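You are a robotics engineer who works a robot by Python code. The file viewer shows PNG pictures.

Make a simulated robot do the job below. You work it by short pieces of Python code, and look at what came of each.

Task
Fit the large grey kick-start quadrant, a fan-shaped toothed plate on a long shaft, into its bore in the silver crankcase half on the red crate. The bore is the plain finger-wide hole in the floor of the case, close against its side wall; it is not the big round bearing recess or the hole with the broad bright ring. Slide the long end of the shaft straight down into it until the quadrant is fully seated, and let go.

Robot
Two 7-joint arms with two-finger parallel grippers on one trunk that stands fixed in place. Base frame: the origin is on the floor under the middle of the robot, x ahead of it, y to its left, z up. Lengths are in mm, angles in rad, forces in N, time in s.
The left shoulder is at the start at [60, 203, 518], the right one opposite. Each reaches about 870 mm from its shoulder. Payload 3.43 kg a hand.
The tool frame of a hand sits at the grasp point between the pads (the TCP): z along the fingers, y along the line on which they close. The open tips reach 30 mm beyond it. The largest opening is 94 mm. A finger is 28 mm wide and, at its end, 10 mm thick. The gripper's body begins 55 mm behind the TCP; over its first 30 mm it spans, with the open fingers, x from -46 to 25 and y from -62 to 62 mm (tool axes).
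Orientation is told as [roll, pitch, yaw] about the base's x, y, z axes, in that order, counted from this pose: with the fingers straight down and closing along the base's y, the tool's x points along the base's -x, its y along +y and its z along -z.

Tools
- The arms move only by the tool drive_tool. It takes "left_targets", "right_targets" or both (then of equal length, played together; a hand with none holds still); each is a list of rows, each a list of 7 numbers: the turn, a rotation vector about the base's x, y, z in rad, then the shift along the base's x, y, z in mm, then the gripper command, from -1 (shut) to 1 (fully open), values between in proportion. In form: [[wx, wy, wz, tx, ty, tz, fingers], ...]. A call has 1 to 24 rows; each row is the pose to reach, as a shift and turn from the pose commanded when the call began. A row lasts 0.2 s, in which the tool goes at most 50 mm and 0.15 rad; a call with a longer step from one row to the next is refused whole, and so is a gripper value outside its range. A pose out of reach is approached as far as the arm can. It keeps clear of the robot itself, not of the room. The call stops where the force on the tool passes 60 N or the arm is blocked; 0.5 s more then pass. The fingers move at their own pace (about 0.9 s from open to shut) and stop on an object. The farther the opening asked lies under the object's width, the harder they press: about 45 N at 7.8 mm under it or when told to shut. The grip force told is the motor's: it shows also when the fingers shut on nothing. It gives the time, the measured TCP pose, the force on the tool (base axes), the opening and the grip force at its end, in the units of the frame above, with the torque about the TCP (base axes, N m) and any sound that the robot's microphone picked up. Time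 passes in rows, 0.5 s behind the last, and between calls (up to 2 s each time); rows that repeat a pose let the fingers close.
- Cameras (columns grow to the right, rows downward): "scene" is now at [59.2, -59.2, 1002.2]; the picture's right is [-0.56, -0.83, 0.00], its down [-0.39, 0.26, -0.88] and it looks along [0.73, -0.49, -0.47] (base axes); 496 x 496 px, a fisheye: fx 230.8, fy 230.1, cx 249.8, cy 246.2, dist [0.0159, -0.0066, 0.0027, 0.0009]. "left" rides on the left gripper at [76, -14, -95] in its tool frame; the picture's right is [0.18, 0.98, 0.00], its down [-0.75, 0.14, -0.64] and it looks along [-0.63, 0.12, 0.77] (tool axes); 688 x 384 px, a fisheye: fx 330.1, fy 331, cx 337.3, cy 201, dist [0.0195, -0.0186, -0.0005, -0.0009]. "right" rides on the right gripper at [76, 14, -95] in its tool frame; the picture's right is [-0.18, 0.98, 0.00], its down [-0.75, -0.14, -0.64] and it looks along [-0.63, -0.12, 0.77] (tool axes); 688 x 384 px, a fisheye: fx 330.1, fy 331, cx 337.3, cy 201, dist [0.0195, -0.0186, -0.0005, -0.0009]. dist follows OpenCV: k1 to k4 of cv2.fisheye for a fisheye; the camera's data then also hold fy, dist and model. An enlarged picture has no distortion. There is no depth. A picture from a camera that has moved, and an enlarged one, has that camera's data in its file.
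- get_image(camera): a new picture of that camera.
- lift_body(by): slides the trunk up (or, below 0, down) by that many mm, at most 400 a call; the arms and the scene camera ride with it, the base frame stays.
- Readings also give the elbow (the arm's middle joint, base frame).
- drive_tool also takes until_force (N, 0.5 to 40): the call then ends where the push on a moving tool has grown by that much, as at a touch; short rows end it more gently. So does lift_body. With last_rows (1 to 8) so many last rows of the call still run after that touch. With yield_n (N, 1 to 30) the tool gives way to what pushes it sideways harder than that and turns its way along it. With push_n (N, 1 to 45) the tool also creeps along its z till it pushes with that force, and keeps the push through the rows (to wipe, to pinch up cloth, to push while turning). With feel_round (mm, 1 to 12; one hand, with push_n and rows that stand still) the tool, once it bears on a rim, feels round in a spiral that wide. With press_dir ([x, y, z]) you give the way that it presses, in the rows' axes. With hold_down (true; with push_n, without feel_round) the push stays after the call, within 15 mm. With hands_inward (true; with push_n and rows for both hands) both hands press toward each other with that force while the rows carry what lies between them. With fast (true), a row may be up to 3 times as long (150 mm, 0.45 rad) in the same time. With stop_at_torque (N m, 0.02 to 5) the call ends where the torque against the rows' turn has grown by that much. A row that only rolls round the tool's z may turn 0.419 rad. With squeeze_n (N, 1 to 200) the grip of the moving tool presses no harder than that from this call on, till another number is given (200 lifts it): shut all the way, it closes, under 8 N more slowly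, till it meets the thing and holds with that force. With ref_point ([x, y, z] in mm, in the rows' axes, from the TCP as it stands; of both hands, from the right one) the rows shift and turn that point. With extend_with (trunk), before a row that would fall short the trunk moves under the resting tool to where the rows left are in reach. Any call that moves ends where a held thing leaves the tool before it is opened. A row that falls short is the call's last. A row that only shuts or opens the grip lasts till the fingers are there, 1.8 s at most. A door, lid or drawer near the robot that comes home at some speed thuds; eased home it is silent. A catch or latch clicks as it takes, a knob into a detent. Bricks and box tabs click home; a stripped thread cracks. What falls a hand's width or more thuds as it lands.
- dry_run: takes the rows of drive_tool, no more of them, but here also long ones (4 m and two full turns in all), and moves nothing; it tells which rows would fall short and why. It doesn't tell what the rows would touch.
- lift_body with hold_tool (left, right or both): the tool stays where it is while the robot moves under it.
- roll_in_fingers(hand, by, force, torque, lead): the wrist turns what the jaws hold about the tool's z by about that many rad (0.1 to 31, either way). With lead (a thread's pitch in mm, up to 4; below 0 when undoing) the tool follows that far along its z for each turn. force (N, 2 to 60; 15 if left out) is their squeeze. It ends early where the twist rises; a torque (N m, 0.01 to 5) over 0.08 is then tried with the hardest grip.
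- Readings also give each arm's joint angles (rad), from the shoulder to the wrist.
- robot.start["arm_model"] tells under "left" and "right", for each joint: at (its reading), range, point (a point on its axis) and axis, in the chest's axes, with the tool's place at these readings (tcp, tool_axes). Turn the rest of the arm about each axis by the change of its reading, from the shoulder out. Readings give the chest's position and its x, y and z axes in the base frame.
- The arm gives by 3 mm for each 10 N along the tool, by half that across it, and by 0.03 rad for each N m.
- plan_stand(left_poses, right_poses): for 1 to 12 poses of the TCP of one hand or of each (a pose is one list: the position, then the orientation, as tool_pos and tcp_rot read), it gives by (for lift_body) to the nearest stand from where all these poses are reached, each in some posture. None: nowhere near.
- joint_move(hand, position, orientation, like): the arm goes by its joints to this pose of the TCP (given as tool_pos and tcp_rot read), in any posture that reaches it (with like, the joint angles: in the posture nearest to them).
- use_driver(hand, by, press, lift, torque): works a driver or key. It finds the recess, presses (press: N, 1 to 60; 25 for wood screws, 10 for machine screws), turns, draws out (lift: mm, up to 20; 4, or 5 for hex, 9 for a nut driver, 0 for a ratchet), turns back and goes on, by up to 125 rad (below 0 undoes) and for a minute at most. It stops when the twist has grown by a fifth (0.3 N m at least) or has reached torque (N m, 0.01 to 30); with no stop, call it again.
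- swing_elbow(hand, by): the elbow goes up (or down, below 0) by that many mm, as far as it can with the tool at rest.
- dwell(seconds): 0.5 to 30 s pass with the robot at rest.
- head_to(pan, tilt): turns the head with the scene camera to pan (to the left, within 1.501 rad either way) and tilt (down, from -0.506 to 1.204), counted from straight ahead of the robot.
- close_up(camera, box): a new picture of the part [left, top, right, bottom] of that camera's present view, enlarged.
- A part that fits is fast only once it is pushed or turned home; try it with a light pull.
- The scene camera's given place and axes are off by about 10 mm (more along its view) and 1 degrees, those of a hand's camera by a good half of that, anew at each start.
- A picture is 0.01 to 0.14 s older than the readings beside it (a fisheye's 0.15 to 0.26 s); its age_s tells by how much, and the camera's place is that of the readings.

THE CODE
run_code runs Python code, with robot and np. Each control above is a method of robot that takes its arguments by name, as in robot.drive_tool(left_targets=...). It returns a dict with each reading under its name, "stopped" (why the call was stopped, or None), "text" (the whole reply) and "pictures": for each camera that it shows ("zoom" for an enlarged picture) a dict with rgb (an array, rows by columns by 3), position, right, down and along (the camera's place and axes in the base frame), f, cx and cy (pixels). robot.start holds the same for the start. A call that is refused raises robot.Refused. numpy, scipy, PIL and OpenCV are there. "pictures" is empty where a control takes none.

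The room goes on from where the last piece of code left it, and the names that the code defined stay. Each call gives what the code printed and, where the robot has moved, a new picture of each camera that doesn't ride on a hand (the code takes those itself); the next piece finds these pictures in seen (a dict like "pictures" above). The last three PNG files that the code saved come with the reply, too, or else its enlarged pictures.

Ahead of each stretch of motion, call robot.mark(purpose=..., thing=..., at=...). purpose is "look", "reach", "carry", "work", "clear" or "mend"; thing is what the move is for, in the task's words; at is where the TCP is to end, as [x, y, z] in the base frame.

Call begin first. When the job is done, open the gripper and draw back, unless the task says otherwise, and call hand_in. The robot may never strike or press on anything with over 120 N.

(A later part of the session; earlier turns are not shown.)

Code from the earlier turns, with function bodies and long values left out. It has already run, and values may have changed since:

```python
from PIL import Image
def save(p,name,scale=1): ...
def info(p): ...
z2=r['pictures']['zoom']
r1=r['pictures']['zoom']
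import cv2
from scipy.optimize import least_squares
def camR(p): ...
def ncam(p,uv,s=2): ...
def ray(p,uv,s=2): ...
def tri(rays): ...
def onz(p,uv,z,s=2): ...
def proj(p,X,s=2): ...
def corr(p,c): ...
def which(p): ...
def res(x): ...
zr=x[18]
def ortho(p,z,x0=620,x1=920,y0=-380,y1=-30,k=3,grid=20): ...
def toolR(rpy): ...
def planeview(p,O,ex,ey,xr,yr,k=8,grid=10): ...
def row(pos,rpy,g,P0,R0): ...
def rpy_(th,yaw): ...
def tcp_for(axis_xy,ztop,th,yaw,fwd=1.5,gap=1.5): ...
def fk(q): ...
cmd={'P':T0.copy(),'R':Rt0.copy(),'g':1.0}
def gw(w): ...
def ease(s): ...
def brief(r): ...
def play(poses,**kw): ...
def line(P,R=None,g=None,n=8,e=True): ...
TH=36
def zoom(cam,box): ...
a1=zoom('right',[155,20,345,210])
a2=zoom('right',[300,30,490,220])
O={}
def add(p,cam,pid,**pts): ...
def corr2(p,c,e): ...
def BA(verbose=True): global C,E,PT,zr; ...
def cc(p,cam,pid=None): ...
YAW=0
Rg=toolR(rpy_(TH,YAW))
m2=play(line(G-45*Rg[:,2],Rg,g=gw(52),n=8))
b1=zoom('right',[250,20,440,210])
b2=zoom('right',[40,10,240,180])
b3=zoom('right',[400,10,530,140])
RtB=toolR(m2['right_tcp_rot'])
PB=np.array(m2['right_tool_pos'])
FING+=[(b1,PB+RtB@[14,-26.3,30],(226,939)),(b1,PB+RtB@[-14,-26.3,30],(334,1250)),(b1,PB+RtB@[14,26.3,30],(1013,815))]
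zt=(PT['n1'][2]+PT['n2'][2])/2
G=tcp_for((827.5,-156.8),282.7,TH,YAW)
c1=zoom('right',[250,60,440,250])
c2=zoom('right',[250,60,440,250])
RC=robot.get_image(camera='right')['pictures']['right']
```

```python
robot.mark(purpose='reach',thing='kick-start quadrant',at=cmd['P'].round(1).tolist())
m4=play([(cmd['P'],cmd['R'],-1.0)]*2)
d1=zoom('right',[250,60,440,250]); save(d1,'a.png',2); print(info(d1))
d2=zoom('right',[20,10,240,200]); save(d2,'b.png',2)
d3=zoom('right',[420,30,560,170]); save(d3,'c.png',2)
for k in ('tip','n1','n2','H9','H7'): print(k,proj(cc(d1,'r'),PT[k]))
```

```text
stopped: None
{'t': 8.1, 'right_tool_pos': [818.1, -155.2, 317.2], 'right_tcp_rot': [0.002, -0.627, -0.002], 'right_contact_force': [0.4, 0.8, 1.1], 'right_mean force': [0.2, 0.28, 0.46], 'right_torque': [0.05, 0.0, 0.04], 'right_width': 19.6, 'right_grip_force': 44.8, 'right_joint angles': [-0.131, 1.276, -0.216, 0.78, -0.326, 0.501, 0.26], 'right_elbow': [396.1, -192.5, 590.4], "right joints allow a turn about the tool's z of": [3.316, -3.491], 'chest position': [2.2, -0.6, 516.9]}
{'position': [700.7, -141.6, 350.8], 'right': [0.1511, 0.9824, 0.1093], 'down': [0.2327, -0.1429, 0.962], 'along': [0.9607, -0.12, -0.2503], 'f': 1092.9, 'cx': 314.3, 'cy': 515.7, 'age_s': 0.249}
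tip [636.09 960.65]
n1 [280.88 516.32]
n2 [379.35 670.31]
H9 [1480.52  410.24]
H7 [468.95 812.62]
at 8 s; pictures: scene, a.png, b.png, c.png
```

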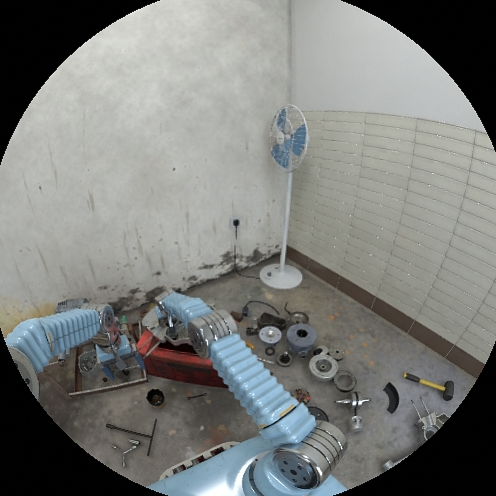

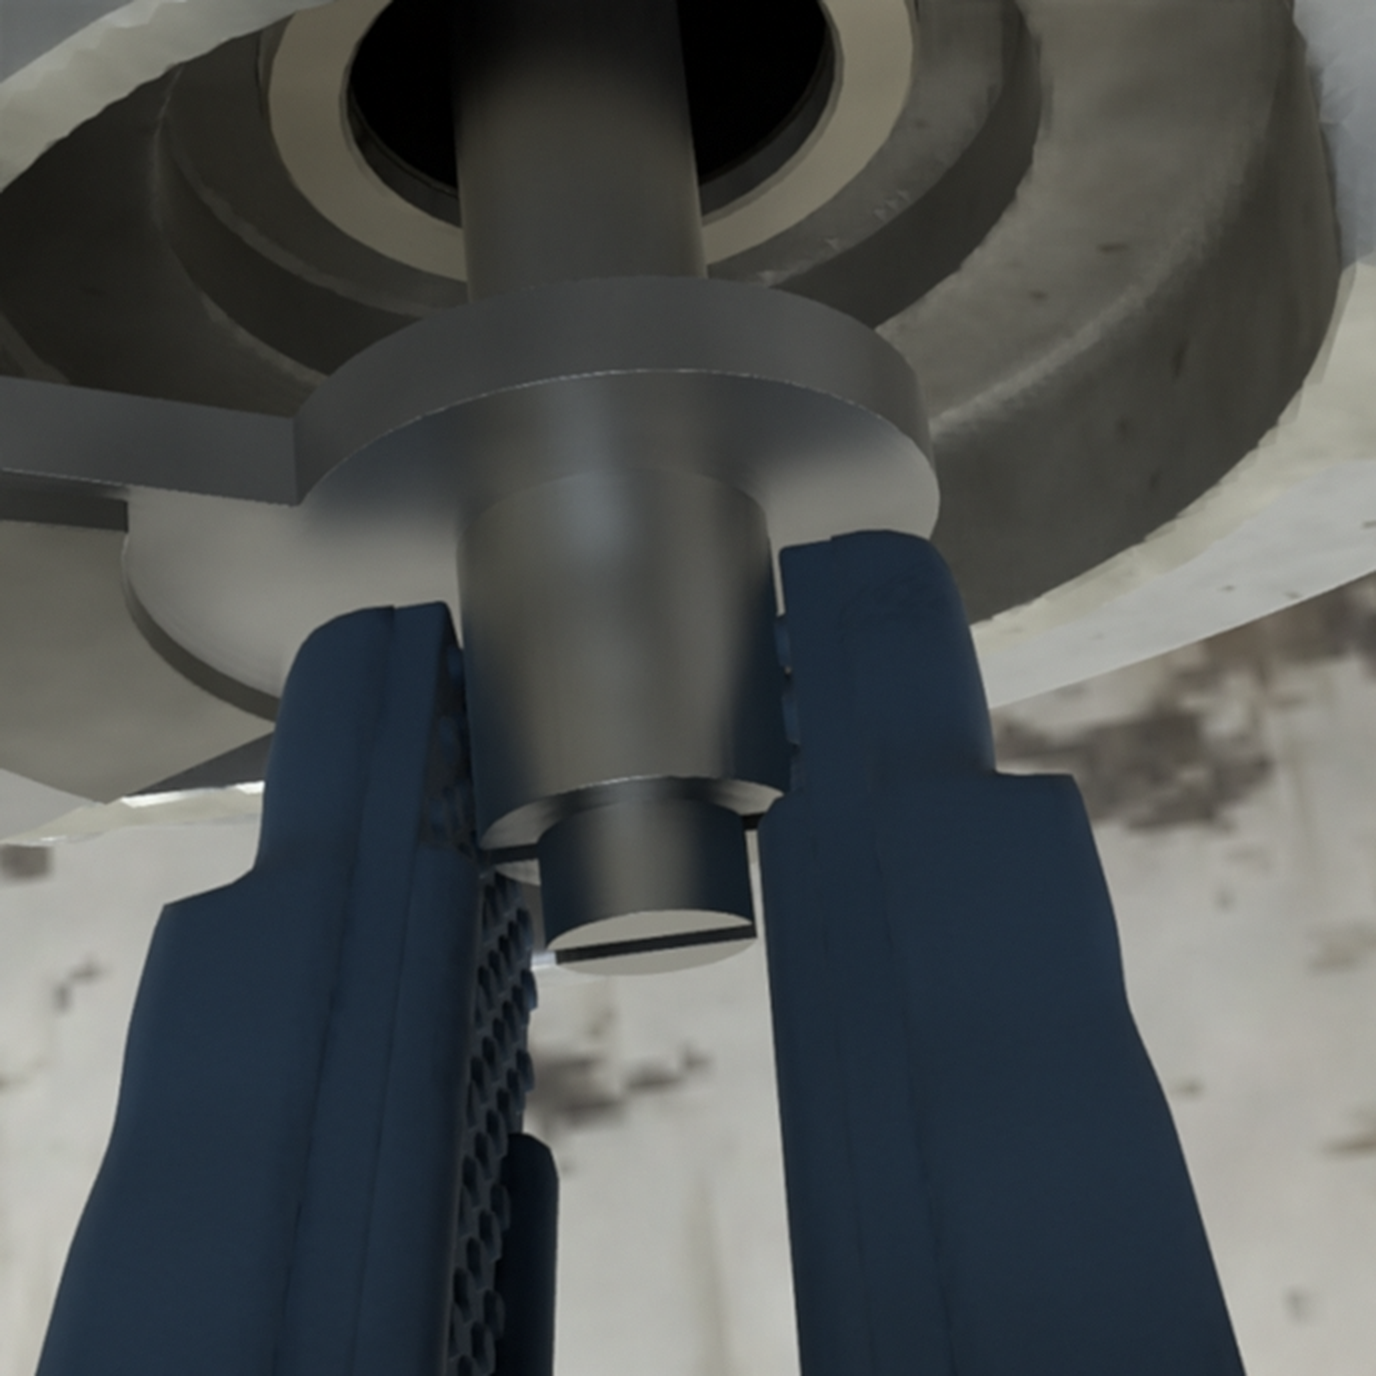

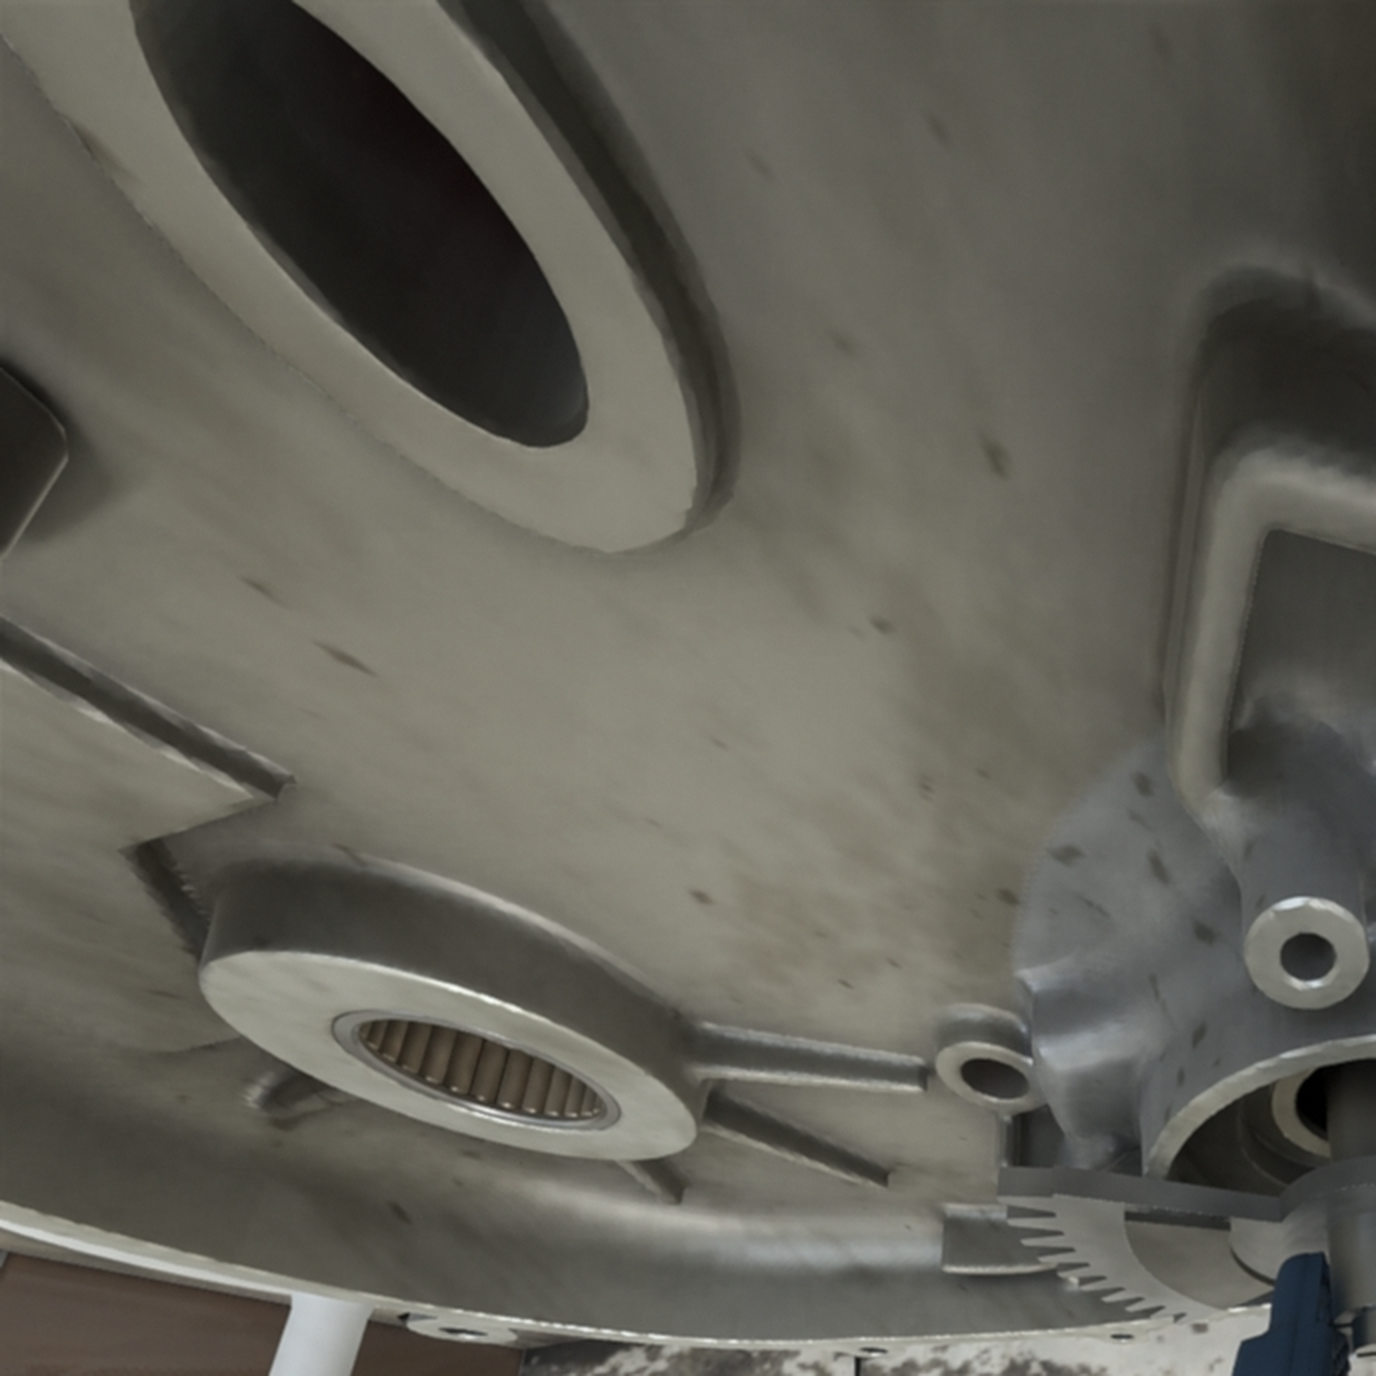

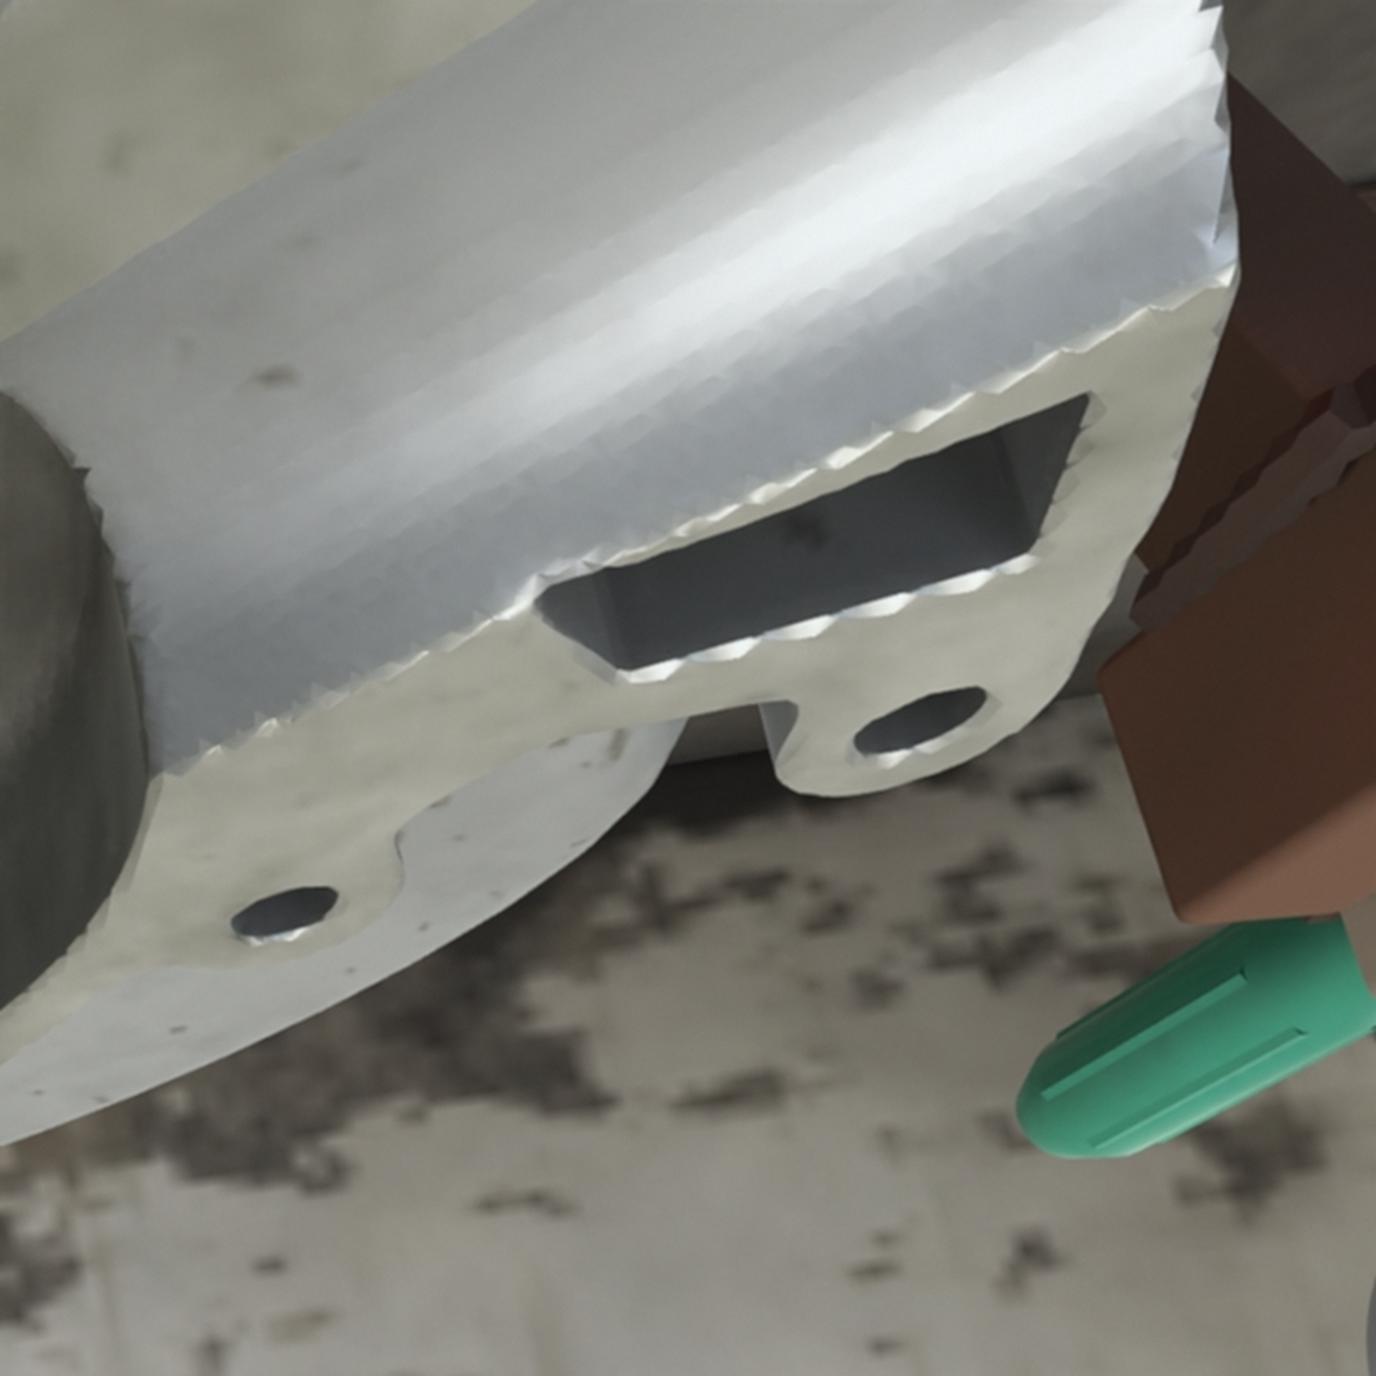

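```python
PG=cmd['P'].copy()
robot.mark(purpose='carry',thing='kick-start quadrant',at=(PG+[0,0,118]).round(1).tolist())
m5=play(line(PG+[-1,0,118],n=9))
RE=robot.get_image(camera='right')['pictures']['right']; save(RE,'a.png',2); print(info(RE))
e1=zoom('right',[220,0,430,210]); save(e1,'b.png',2)
se=zoom('scene',[135,275,205,345]); save(se,'c.png',2)
```

```text
stopped: None
{'t': 10.3, 'right_tool_pos': [817.1, -155.9, 434.9], 'right_tcp_rot': [0.002, -0.627, -0.002], 'right_contact_force': [1.0, 0.2, -2.4], 'right_torque': [0.06, -0.01, 0.01], 'right_width': 19.6, 'right_grip_force': 45.1, 'right_joint angles': [-0.183, 1.122, -0.192, 0.73, -0.309, 0.714, 0.213], 'right_elbow': [381.3, -193.3, 645.9], "right joints allow a turn about the tool's z of": [3.142, -3.491], 'chest position': [1.3, -0.2, 516.0]}
{'position': [701.0, -142.1, 469.6], 'right': [0.1519, 0.9824, 0.109], 'down': [0.2352, -0.143, 0.9613], 'along': [0.96, -0.1203, -0.2527], 'f': 330.1, 'cx': 337.3, 'cy': 201.0, 'fy': 331.0, 'dist': [0.0195, -0.0186, -0.0005, -0.0009], 'model': 'fisheye', 'age_s': 0.228}
at 10 s; pictures: scene, a.png, b.png, c.png
```

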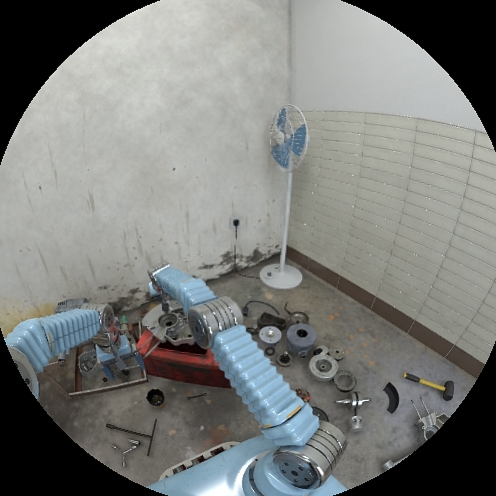

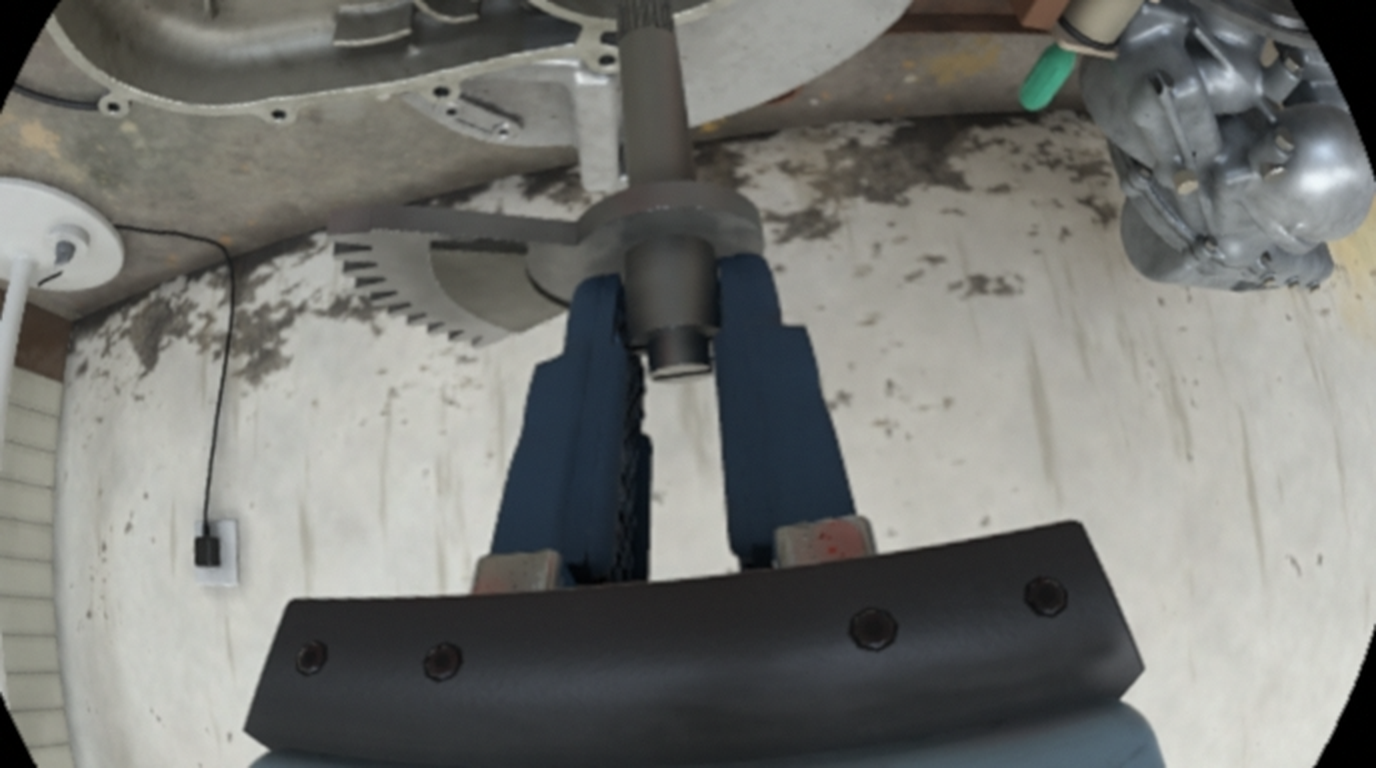

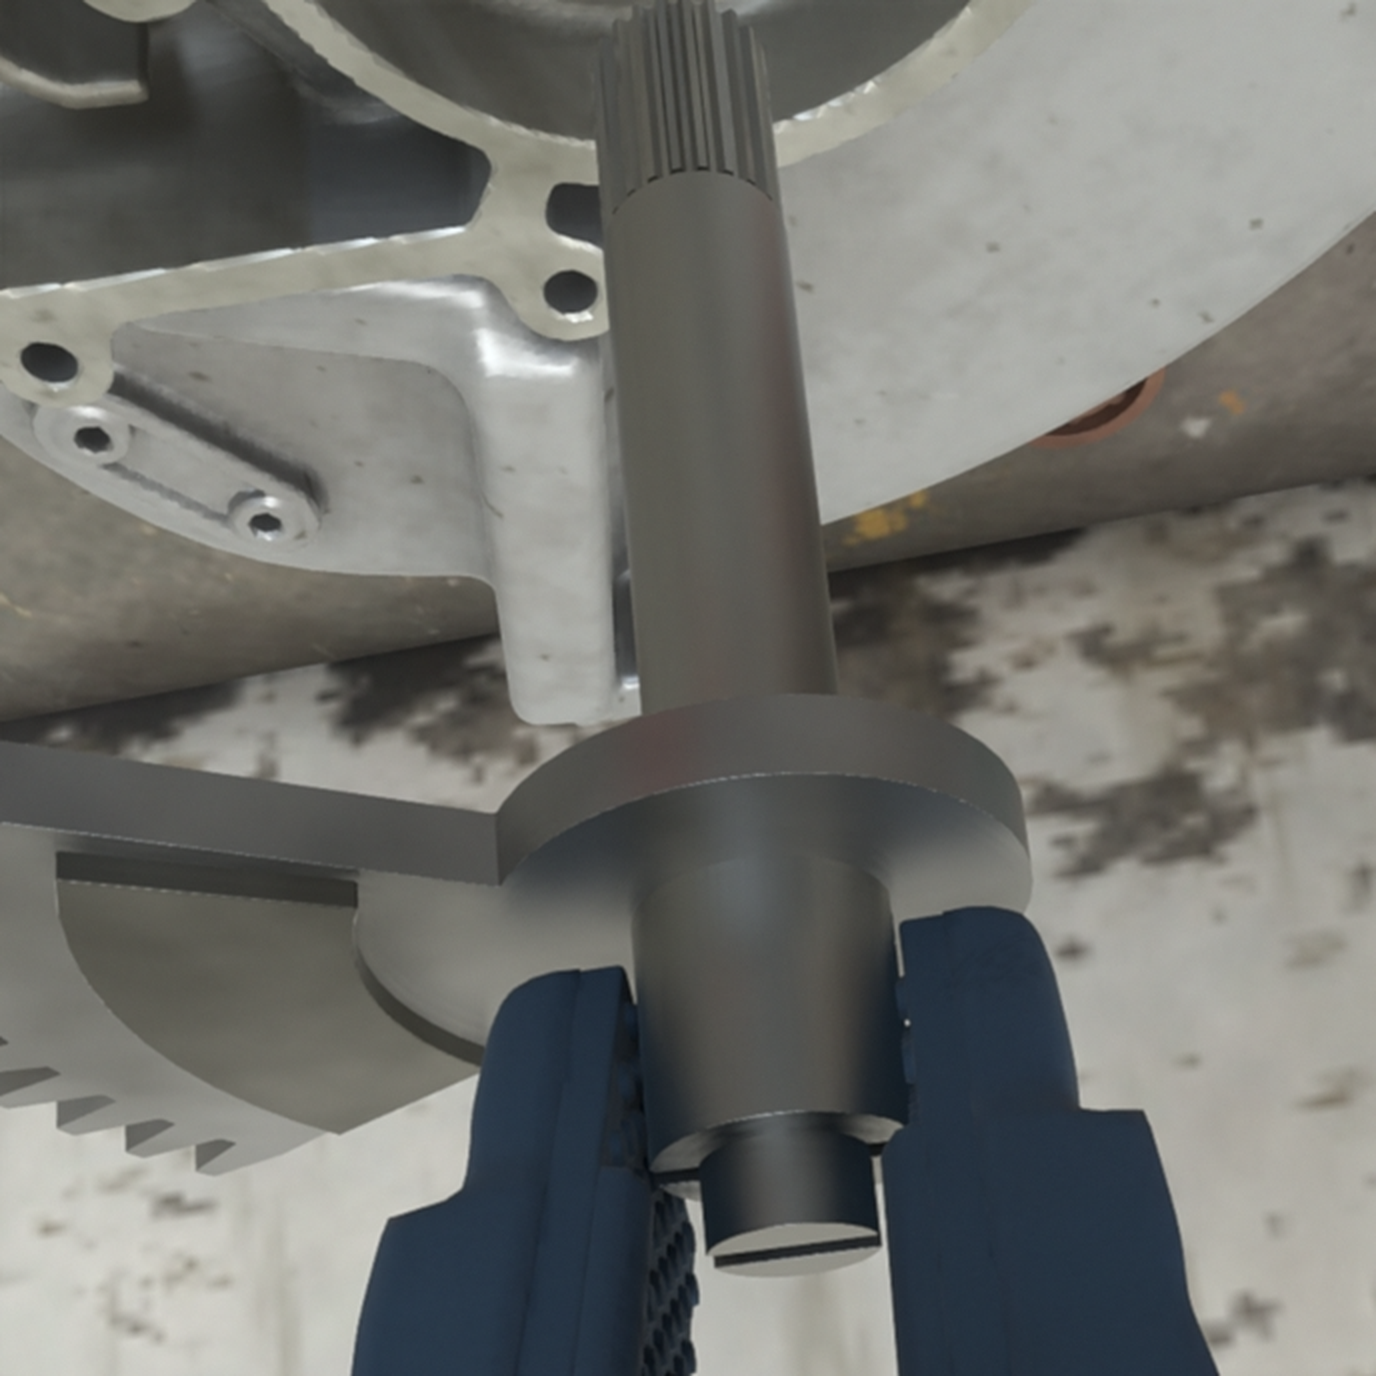

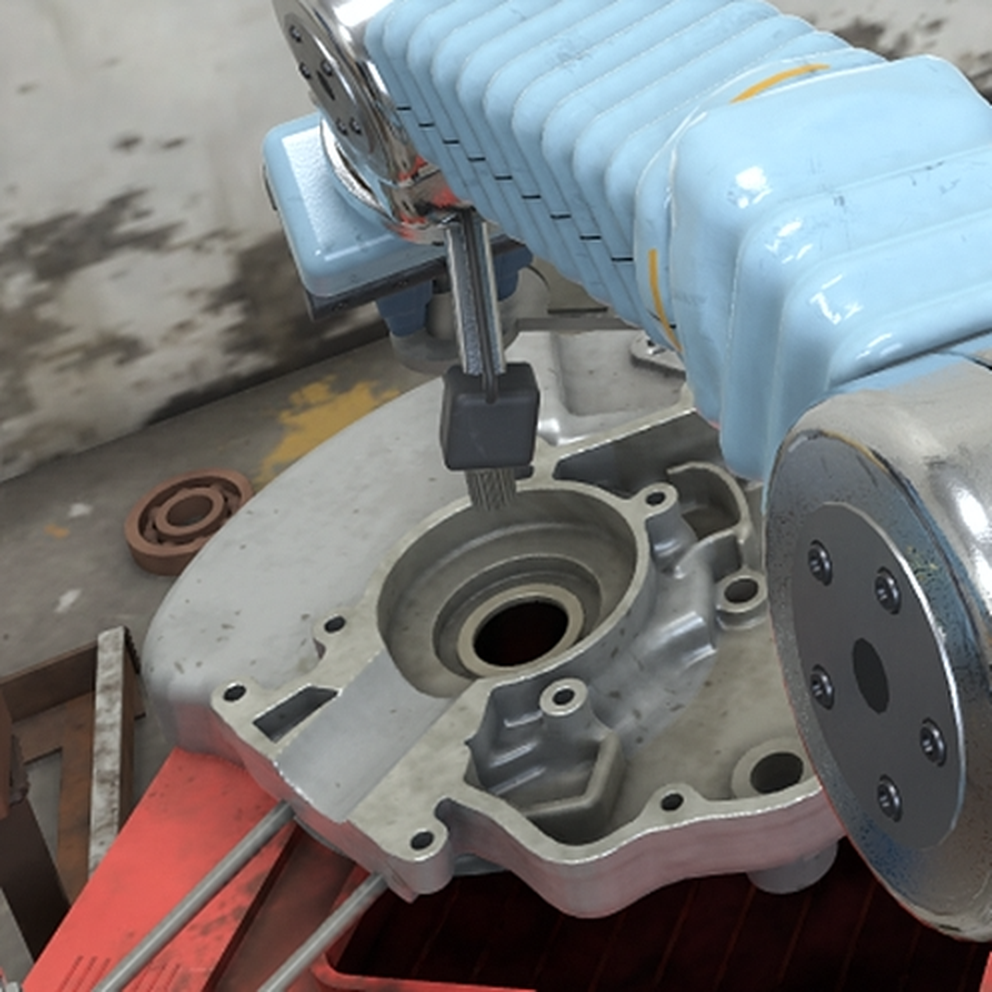

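```python
def darkcontour(p,seed,thr,s=2):
    g=cv2.cvtColor(cv2.resize(np.array(p['rgb']).astype(np.uint8),None,fx=s,fy=s,interpolation=cv2.INTER_CUBIC),cv2.COLOR_RGB2GRAY)
    n,lab=cv2.connectedComponents((g<thr).astype(np.uint8)); m=(lab==lab[seed[1],seed[0]]).astype(np.uint8)
    c=max(cv2.findContours(m,cv2.RETR_EXTERNAL,cv2.CHAIN_APPROX_NONE)[0],key=len)[:,0]
    return c[(c[:,0]>3)&(c[:,1]>3)]
def circ(p,pts,z):
    W=np.array([onz(p,uv,z)[:2] for uv in pts]); S=least_squares(lambda x:np.hypot(*(W-x[:2]).T)-x[2],np.r_[W.mean(0),9],loss='soft_l1',f_scale=0.1)
    return S.x,np.std(S.fun)
cb,sd=circ(cc(d2,'r'),darkcontour(d2,(380,220),80)[::5],244); print(cb,sd); ub=proj(cc(d2,'r'),[cb[0],cb[1],244]); print(ub)
cb2,sd=circ(cc(a2,'r'),darkcontour(a2,(176,427),105)[::3],244); print(cb2,sd,proj(cc(a2,'r'),[cb2[0],cb2[1],244]))
add(d2,'r','rD',post=(1308,957),small=(994,1078),spot=(702,897),ledge=(276,797),H4=(461,1331),H5=(874,1351),H8=(1122,1336),bore=ub)
add(d3,'r','rD',H9=(285,913),H10=(921,721))
add(e1,'r','rE',H7=(570,292),H8=(49,363)); add(RE,'r','rE',H4=(114,106),H5=(278,114))
def BA(sp=0.8,sr=0.002):
    global C,E,PT,zr
    names=[k for k in O if len({o[2] for o in O[k]})>1]; pids=sorted({o[2] for k in names for o in O[k]}); ne=6*len(pids)
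    def un(x): return {'s':x[0:6],'l':x[6:12],'r':x[12:18]},dict(zip(pids,x[19:19+ne].reshape(-1,6))),dict(zip(names,x[19+ne:].reshape(-1,3)))
    def res(x):
        C,E,P=un(x); out=[]; cache={}
        for k in names:
            for p,c,pid,uv in O[k]:
                if id(p) not in cache: cache[id(p)]=corr2(p,C[c],E[pid])
                out+=list((proj(cache[id(p)],P[k])-uv)/(3 if p is d2 and k=='bore' else 1.3))
            if k[0]=='H': out.append((P[k][2]-x[18])/0.2)
        for p,X,uv in FING: out+=list((proj(corr(p,C['r']),X)-uv)/25)
        out+=list(x[0:3]/0.012)+list(x[3:6]/[7,7,12])+list(x[6:9]/0.007)+list(x[9:12]/4)+list(x[12:15]/0.007)+list(x[15:18]/4)
        for e in E.values(): out+=list(e[:3]/sr)+list(e[3:]/sp)
        return np.array(out)
    x0=np.r_[C['s'],C['l'],C['r'],zr,np.zeros(ne),np.array([PT[k] if k in PT else tri([ray(o[0],o[3]) for o in O[k]])[0] for k in names]).ravel()]
    S=least_squares(res,x0,x_scale='jac',loss='soft_l1',f_scale=2,max_nfev=25); C,E,PT=un(S.x); zr=S.x[18]
    sd=np.sqrt(np.diag(np.linalg.inv(S.jac.T@S.jac))); _,_,SD=un(sd)
    print('cost',S.cost,len(S.fun)-len(S.x),'zr',zr)
    for k in C: print(k,np.round(C[k],4).tolist())
    for k in E: print(k,np.round(E[k],4).tolist())
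    for k in names: print(k,PT[k],SD[k],np.round(max(np.linalg.norm(proj(corr2(p,C[c],E[pid]),PT[k])-uv) for p,c,pid,uv in O[k]),1))
    print([np.round(proj(corr(p,C['r']),X)-uv).tolist() for p,X,uv in FING])
BA()
e2=zoom('right',[270,0,380,110]); save(e2,'a.png',2); print(info(e2))
e3=zoom('right',[275,82,390,197]); save(e3,'b.png',2); print(info(e3))
se2=zoom('scene',[155,295,195,335]); save(se2,'c.png',2); print(info(se2))
```

```text
[ 716.25 -210.07    9.2 ] 0.05937322068910221
[395.37 243.2 ]
[ 718.89 -207.31    9.14] 0.06221319047568772 [175.88 428.77]
cost 28.832612372288686 133 zr 274.83526085722605
s [0.0052, 0.0176, 0.0078, -1.845, -6.797, -5.547]
l [0.0006, -0.0024, 0.0044, 4.4312, 1.9935, -6.4258]
r [-0.007, 0.0084, -0.0056, -2.4198, -4.1653, -0.4853]
l0 [0.0001, 0.0001, -0.0004, -0.0966, 0.1401, 0.2052]
r0 [0.0001, -0.0023, -0.0002, 0.3198, 0.3936, 0.4159]
rA [-0.0013, 0.0005, -0.0004, -0.2077, -0.9102, 0.0487]
rB [0.0019, -0.0004, 0.0011, 0.5316, 0.3074, -0.5595]
rD [-0.0012, 0.0, 0.0003, -0.1129, -0.0134, 0.5144]
rE [0.0001, 0.0015, 0.0, -0.4466, -0.0295, -0.7757]
s0 [-0.0001, -0.0001, -0.0004, 0.0271, 0.0106, 0.0818]
H1 [ 707.12 -338.18  274.76] [1.49 0.98 1.38] 1.3
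H2 [ 694.32 -254.25  274.78] [1.49 0.86 1.39] 0.9
H3 [ 700.68 -169.82  274.89] [1.55 0.81 1.38] 0.7
H4 [ 815.56 -379.2   274.85] [1.83 1.27 1.39] 1.7
H5 [ 865.16 -316.8   274.86] [2.01 1.11 1.38] 1.3
ring [ 771.3  -298.21  255.03] [1.69 0.96 1.45] 3.3
small [ 801.74 -228.21  246.75] [1.83 0.88 1.48] 1.4
H6 [732.83 -97.72 274.86] [1.7  0.87 1.39] 0.9
post [ 763.29 -153.93  275.67] [1.87 0.81 1.56] 1.5
H7 [ 891.17 -178.41  274.85] [2.22 0.89 1.38] 1.1
H8 [ 885.37 -246.94  274.85] [2.14 0.98 1.38] 1.3
bore [ 715.15 -208.45  247.53] [1.63 0.83 1.5 ] 1.4
stud [699.54  11.05 242.52] [3.78 1.14 4.23] 0.5
tip [ 826.55 -157.18  309.9 ] [2.03 0.83 1.33] 1.1
n1 [ 815.3  -174.15  282.63] [1.97 0.83 1.42] 1.0
n2 [ 838.3  -174.09  283.01] [2.08 0.85 1.43] 1.2
H9 [843.04 -96.56 274.82] [2.1  0.9  1.38] 1.1
spot [ 763.12 -248.12  239.72] [1.72 0.89 1.5 ] 1.5
ledge [ 740.26 -278.47  242.86] [1.68 0.95 1.52] 0.9
H10 [831.12 -60.22 274.83] [2.07 0.99 1.37] 0.6
[[6.0, -7.0], [12.0, 4.0], [-13.0, -11.0], [-8.0, 2.0], [4.0, 5.0], [5.0, 14.0], [5.0, 3.0]]
{'position': [701.0, -142.1, 469.6], 'right': [0.1519, 0.9824, 0.109], 'down': [0.2352, -0.143, 0.9613], 'along': [0.96, -0.1203, -0.2527], 'f': 1638.2, 'cx': 416.0, 'cy': 1149.7, 'age_s': 0.228}
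{'position': [701.0, -142.1, 469.6], 'right': [0.1519, 0.9824, 0.109], 'down': [0.2352, -0.143, 0.9613], 'along': [0.96, -0.1203, -0.2527], 'f': 1873.4, 'cx': 373.2, 'cy': 710.4, 'age_s': 0.228}
{'position': [60.4, -58.6, 1002.1], 'right': [-0.5585, -0.8295, 0.0019], 'down': [-0.3934, 0.2629, -0.881], 'along': [0.7303, -0.4927, -0.4732], 'f': 1850.3, 'cx': 898.8, 'cy': -353.5, 'age_s': 0.244}
at 10 s; pictures: a.png, b.png, c.png
```

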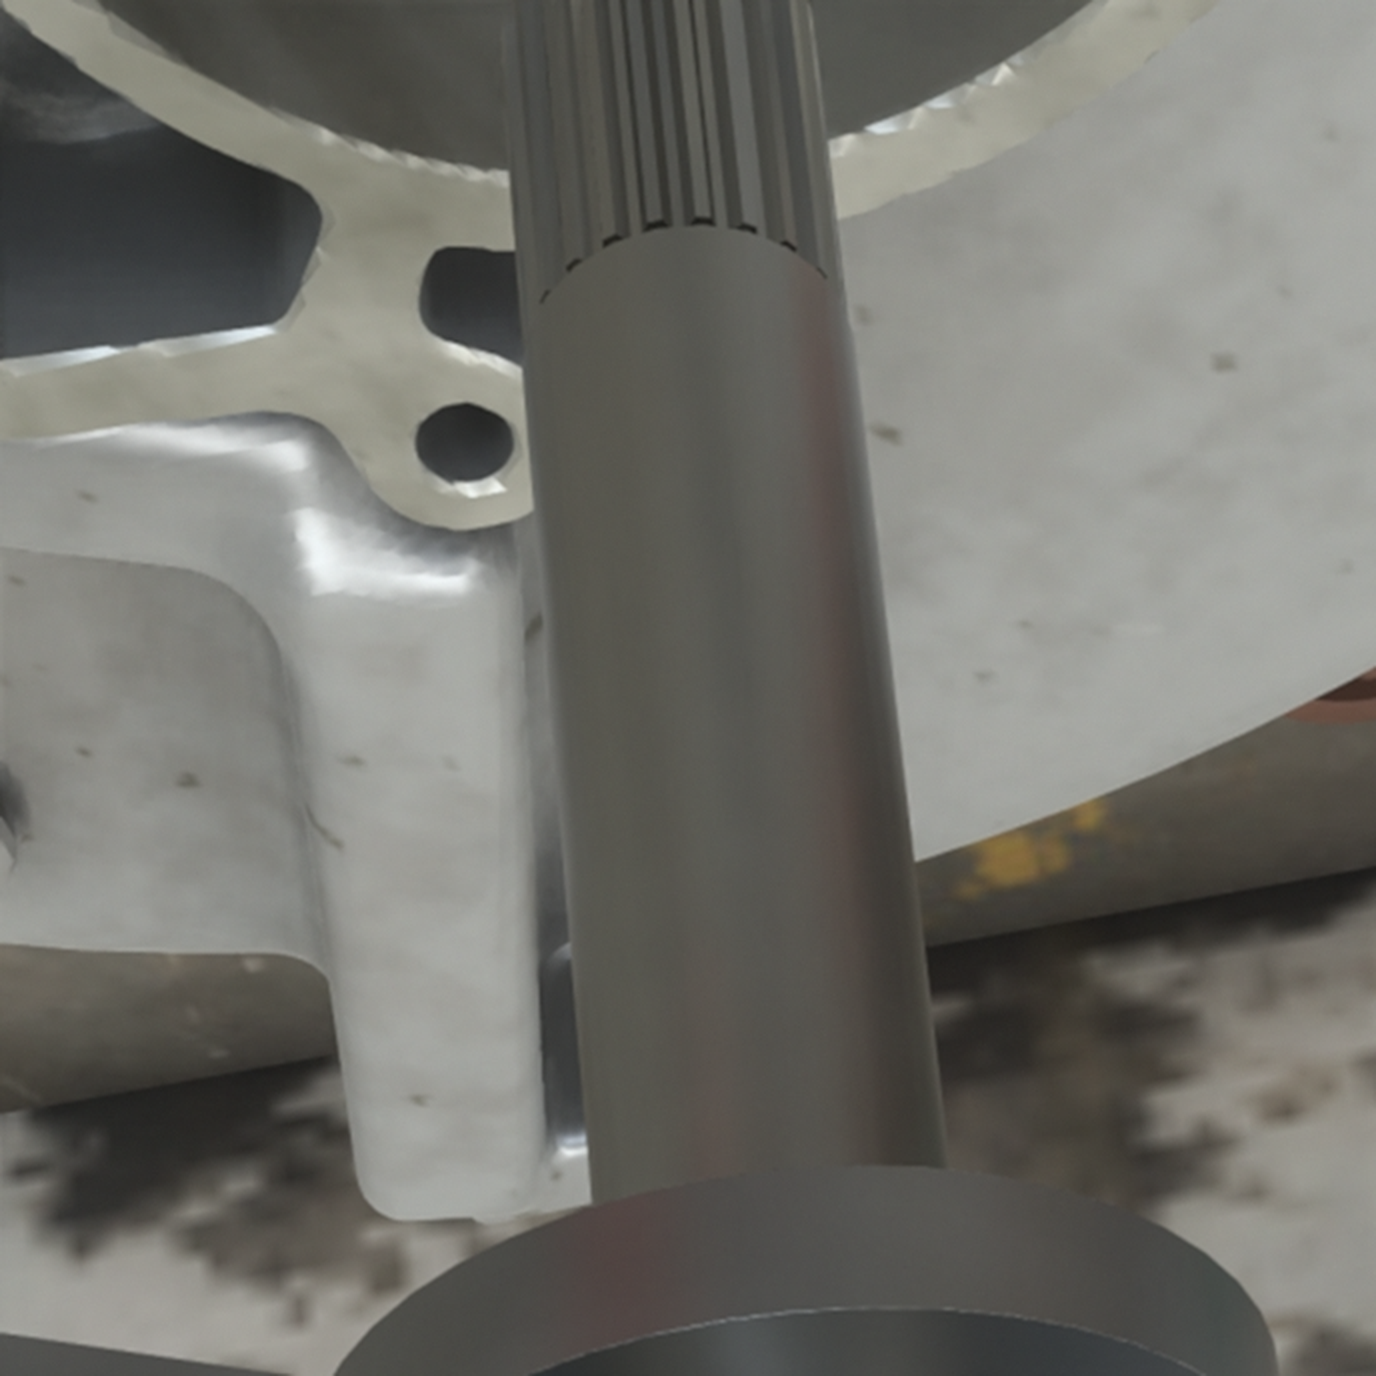

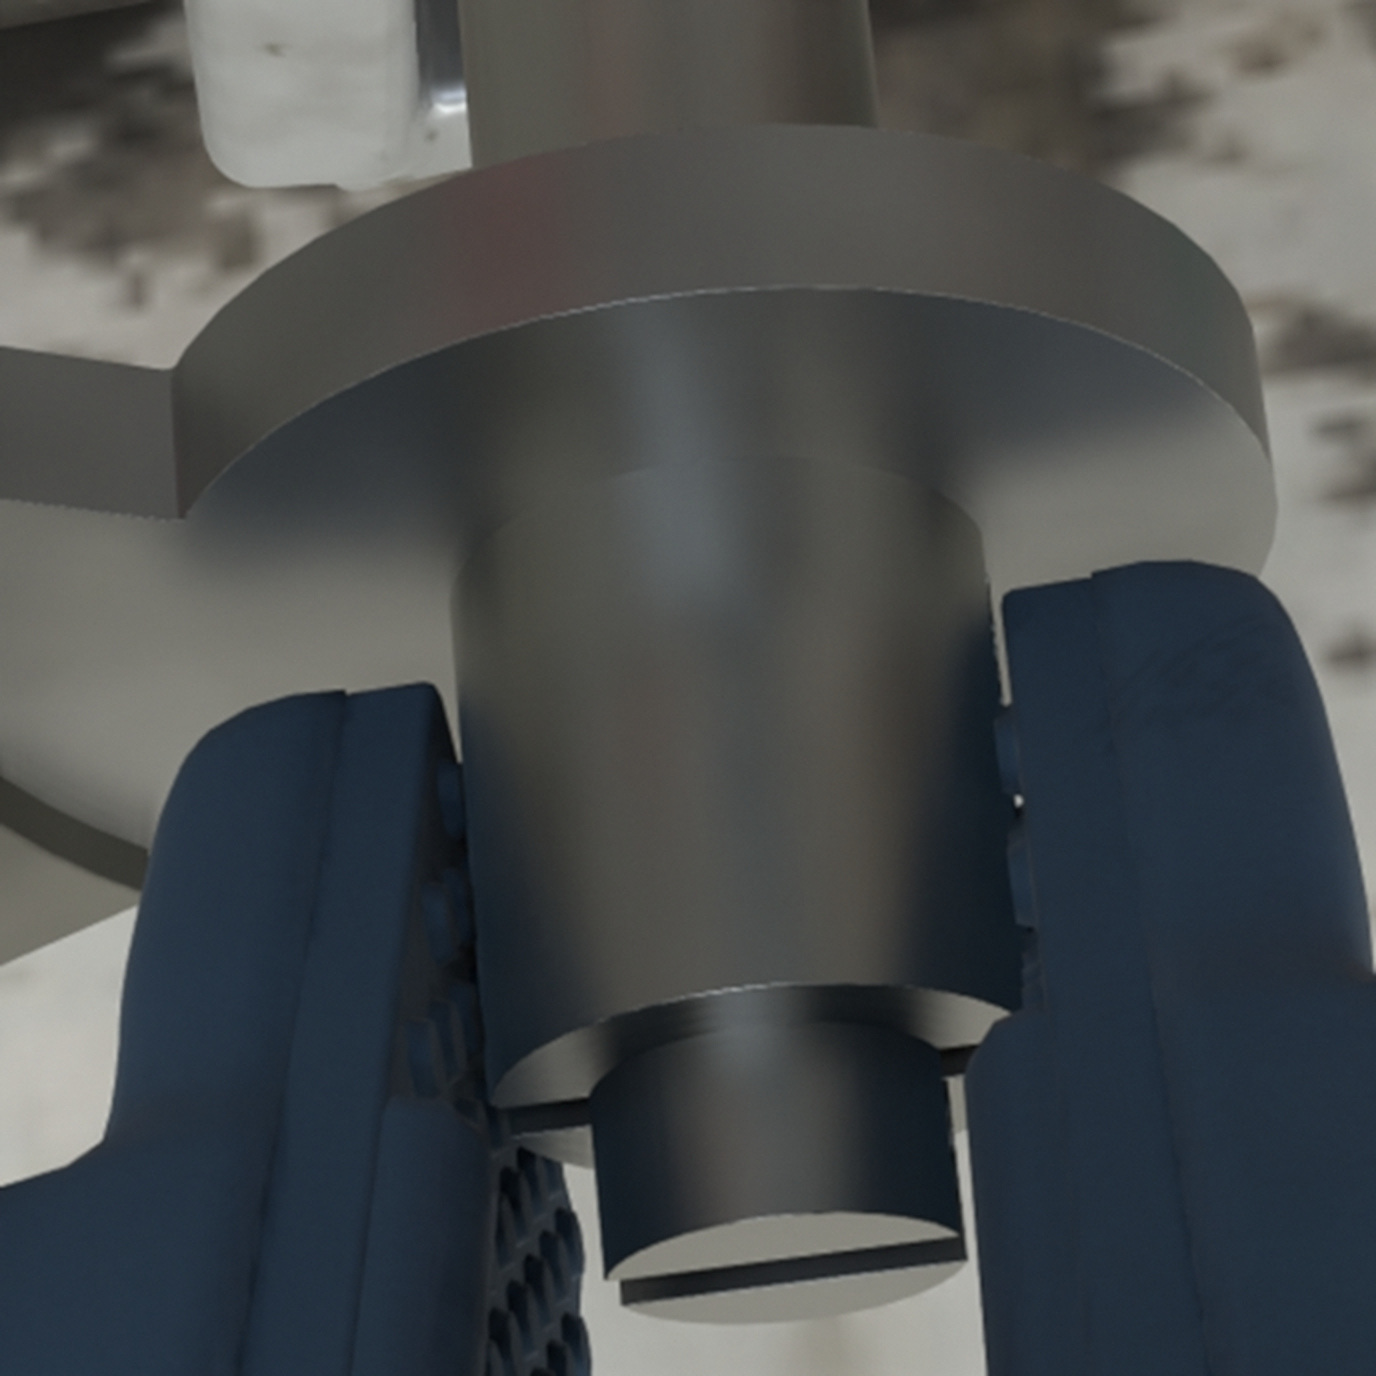

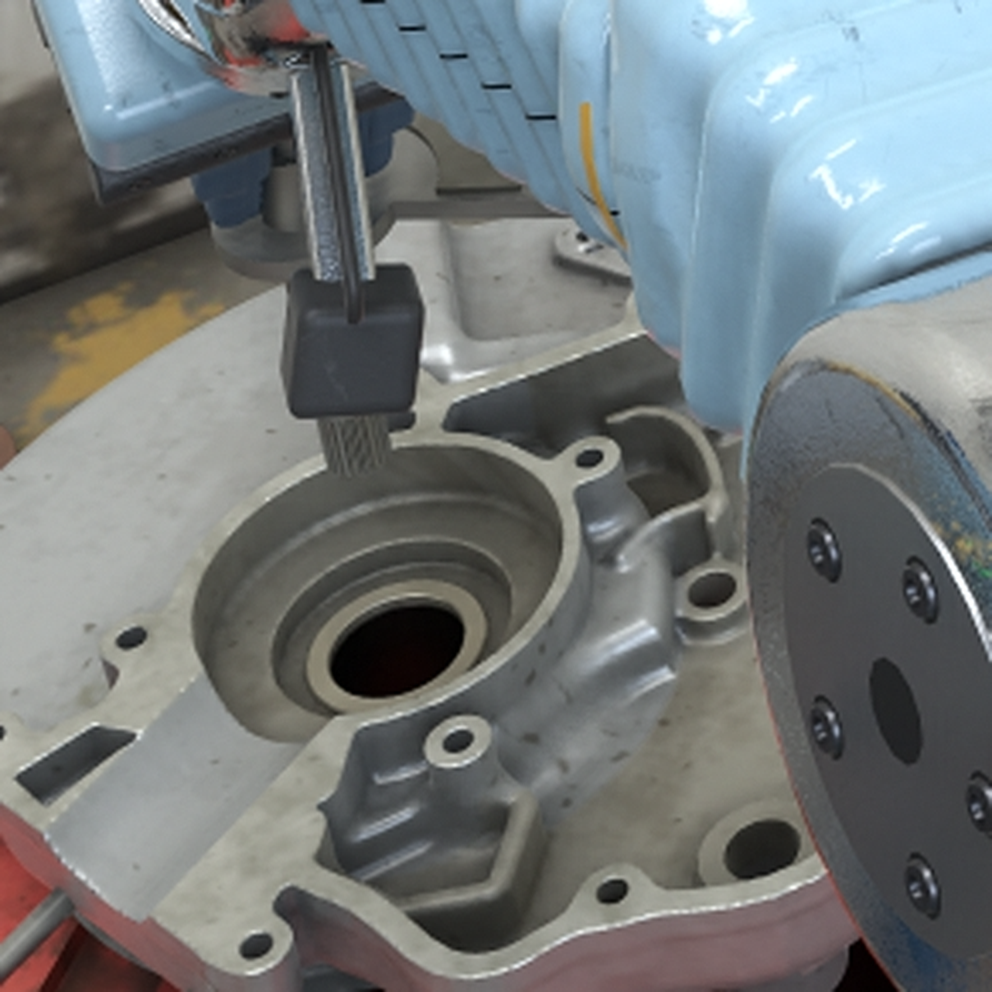

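```python
from scipy.ndimage import map_coordinates, gaussian_filter
def gray(p): return gaussian_filter(cv2.cvtColor(np.array(p['rgb']).astype(np.uint8),cv2.COLOR_RGB2GRAY).astype(float),0.6)
def snap(g,uv,n,w=6,ridge=False):
    t=np.arange(-w,w+.01,0.25); tn=np.array([-n[1],n[0]])
    prof=np.mean([map_coordinates(g,[((uv[1]+t*n[1]+k*tn[1])+.5)/2-.5,((uv[0]+t*n[0]+k*tn[0])+.5)/2-.5],order=1) for k in (-4,-2,0,2,4)],0)
    d=np.abs(gaussian_filter(prof,4,order=1)) if not ridge else -gaussian_filter(prof,4,order=2); i=d.argmax(); return np.array(uv)+t[i]*np.array(n),d[i]
# dims from rB
pb=cc(b1,'r','rB'); gb=gray(b1); zt=282.8
def ringpts(p,c,a,r,angs):
    u=np.cross(a,[0,1,0]);u/=np.linalg.norm(u);v=np.cross(a,u); out=[]
    for t in np.radians(angs):
        X=lambda t:c+r*(np.cos(t)*u+np.sin(t)*v); q=proj(p,X(t)); d=proj(p,X(t+.01))-q; n=np.array([d[1],-d[0]]); out.append((q,n/np.linalg.norm(n)))
    return out
x,sd=circ(pb,[(366,547),(450,468),(640,425),(780,455),(868,560),(800,666),(435,702),(480,718)],zt); print(x,sd)
pts=[snap(gb,q,n)[0] for q,n in ringpts(pb,np.r_[x[:2],zt],np.array([0,0,1.]),x[2],np.arange(-135,50,5))]
xd,sd=circ(pb,pts,zt); print('disc at rest',xd,sd,'tip',PT['tip'])
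RD=xd[2]; HT=PT['tip'][2]-zt
# shaft radius at rest
for uv in ((494,350),(685,350)):
    o,d=ray(pb,uv); n=np.cross(d,[0,0,1]);n/=np.linalg.norm(n); print(n@(np.r_[xd[:2],0]-o))
p2=cc(e2,'r','rE'); p3=cc(e3,'r','rE'); g2=gray(e2); g3=gray(e3)
sil=[]
for y in list(range(185,240,15))+list(range(380,500,20))+list(range(1160,1195,10)): sil.append(snap(g2,(511+(y-190)*80/1000,y),(1,0))[0])
for y in list(range(160,850,35)): sil.append(snap(g2,(833+(y-180)*82/670,y),(1,0))[0])
dpts=[(186,516),(290,420),(450,345),(600,305),(800,287),(1000,307),(1150,355),(1250,432),(1277,505),(1265,560)]
def fitq(p3,dpts,tipuv,p2,sil,x0):
    def res(x):
        c=x[:3];a=np.array([x[3],x[4],1]);a/=np.linalg.norm(a);out=[]
        for uv in dpts:
            o,d=ray(p3,uv);X=o+d*((c-o)@a)/(d@a);out.append((np.linalg.norm(X-c)-RD)/0.08)
        for uv in sil:
            o,d=ray(p2,uv);n=np.cross(d,a);n/=np.linalg.norm(n);out.append((abs(n@(c-o))-x[5])/0.05)
        out+=list((proj(p3,c+HT*a)-tipuv)/3)
        return np.array(out)
    S=least_squares(res,x0,x_scale='jac',loss='soft_l1'); return S.x,np.sqrt(np.diag(np.linalg.inv(S.jac.T@S.jac))),np.std(S.fun)
xq,sq,s_=fitq(p3,dpts,(787,1269),p2,sil,[826,-156,400,0,0,8]); print(np.round(xq,4).tolist(),np.round(sq,4).tolist(),s_)
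aq=np.array([xq[3],xq[4],1]);aq/=np.linalg.norm(aq)
dp2=[snap(g3,q,n,ridge=True)[0] for q,n in ringpts(p3,xq[:3],aq,RD,np.arange(-55,50,5))]+[snap(g3,q,n)[0] for q,n in ringpts(p3,xq[:3],aq,RD,np.arange(-90,-72,3))]
xq,sq,s_=fitq(p3,dp2,(787,1269),p2,sil,xq); print(np.round(xq,4).tolist(),np.round(sq,4).tolist(),s_)
aq=np.array([xq[3],xq[4],1]);aq/=np.linalg.norm(aq)
ps=cc(se2,'s'); print([ (k,proj(ps,PT[k])) for k in ('H9','post','H6','H3','small')])
p1=cc(e1,'r','rE')
for L in (80,84,88,92,96): print(L,proj(p1,xq[:3]-L*aq-[7.8,0,0]),proj(ps,xq[:3]-L*aq-[7.8,0,0]),proj(ps,xq[:3]-L*aq))
```

```text
[ 827.13 -156.61   20.99] 0.3544310668512665
disc at rest [ 827.87 -157.21   21.58] 0.1255161011283832 tip [ 826.55 -157.18  309.9 ]
-6.927672162859613
9.146596326107987
[830.8994, -156.9058, 398.3188, -0.0266, -0.0107, 8.2511] [0.3503, 0.0385, 0.2386, 0.0071, 0.001, 0.0359] 1.2343338698089
[830.4897, -156.8649, 398.3925, -0.0198, -0.0114, 8.2046] [0.2707, 0.0285, 0.2101, 0.0052, 0.0007, 0.0245] 1.0343825555074433
[('H9', array([132.61, 635.78])), ('post', array([459.91, 738.89])), ('H6', array([257.12, 943.26])), ('H3', array([612.43, 888.26])), ('small', array([713.49, 588.11]))]
80 [666.5   55.03] [363.46 453.17] [354.35 434.24]
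84 [663.04  19.53] [366.02 464.79] [356.92 445.83]
88 [659.62 -15.5 ] [368.57 476.35] [359.48 457.37]
92 [656.25 -50.07] [371.12 487.88] [362.02 468.86]
96 [652.92 -84.2 ] [373.65 499.35] [364.56 480.3 ]
at 10 s; pictures: none, as the robot has not moved
```

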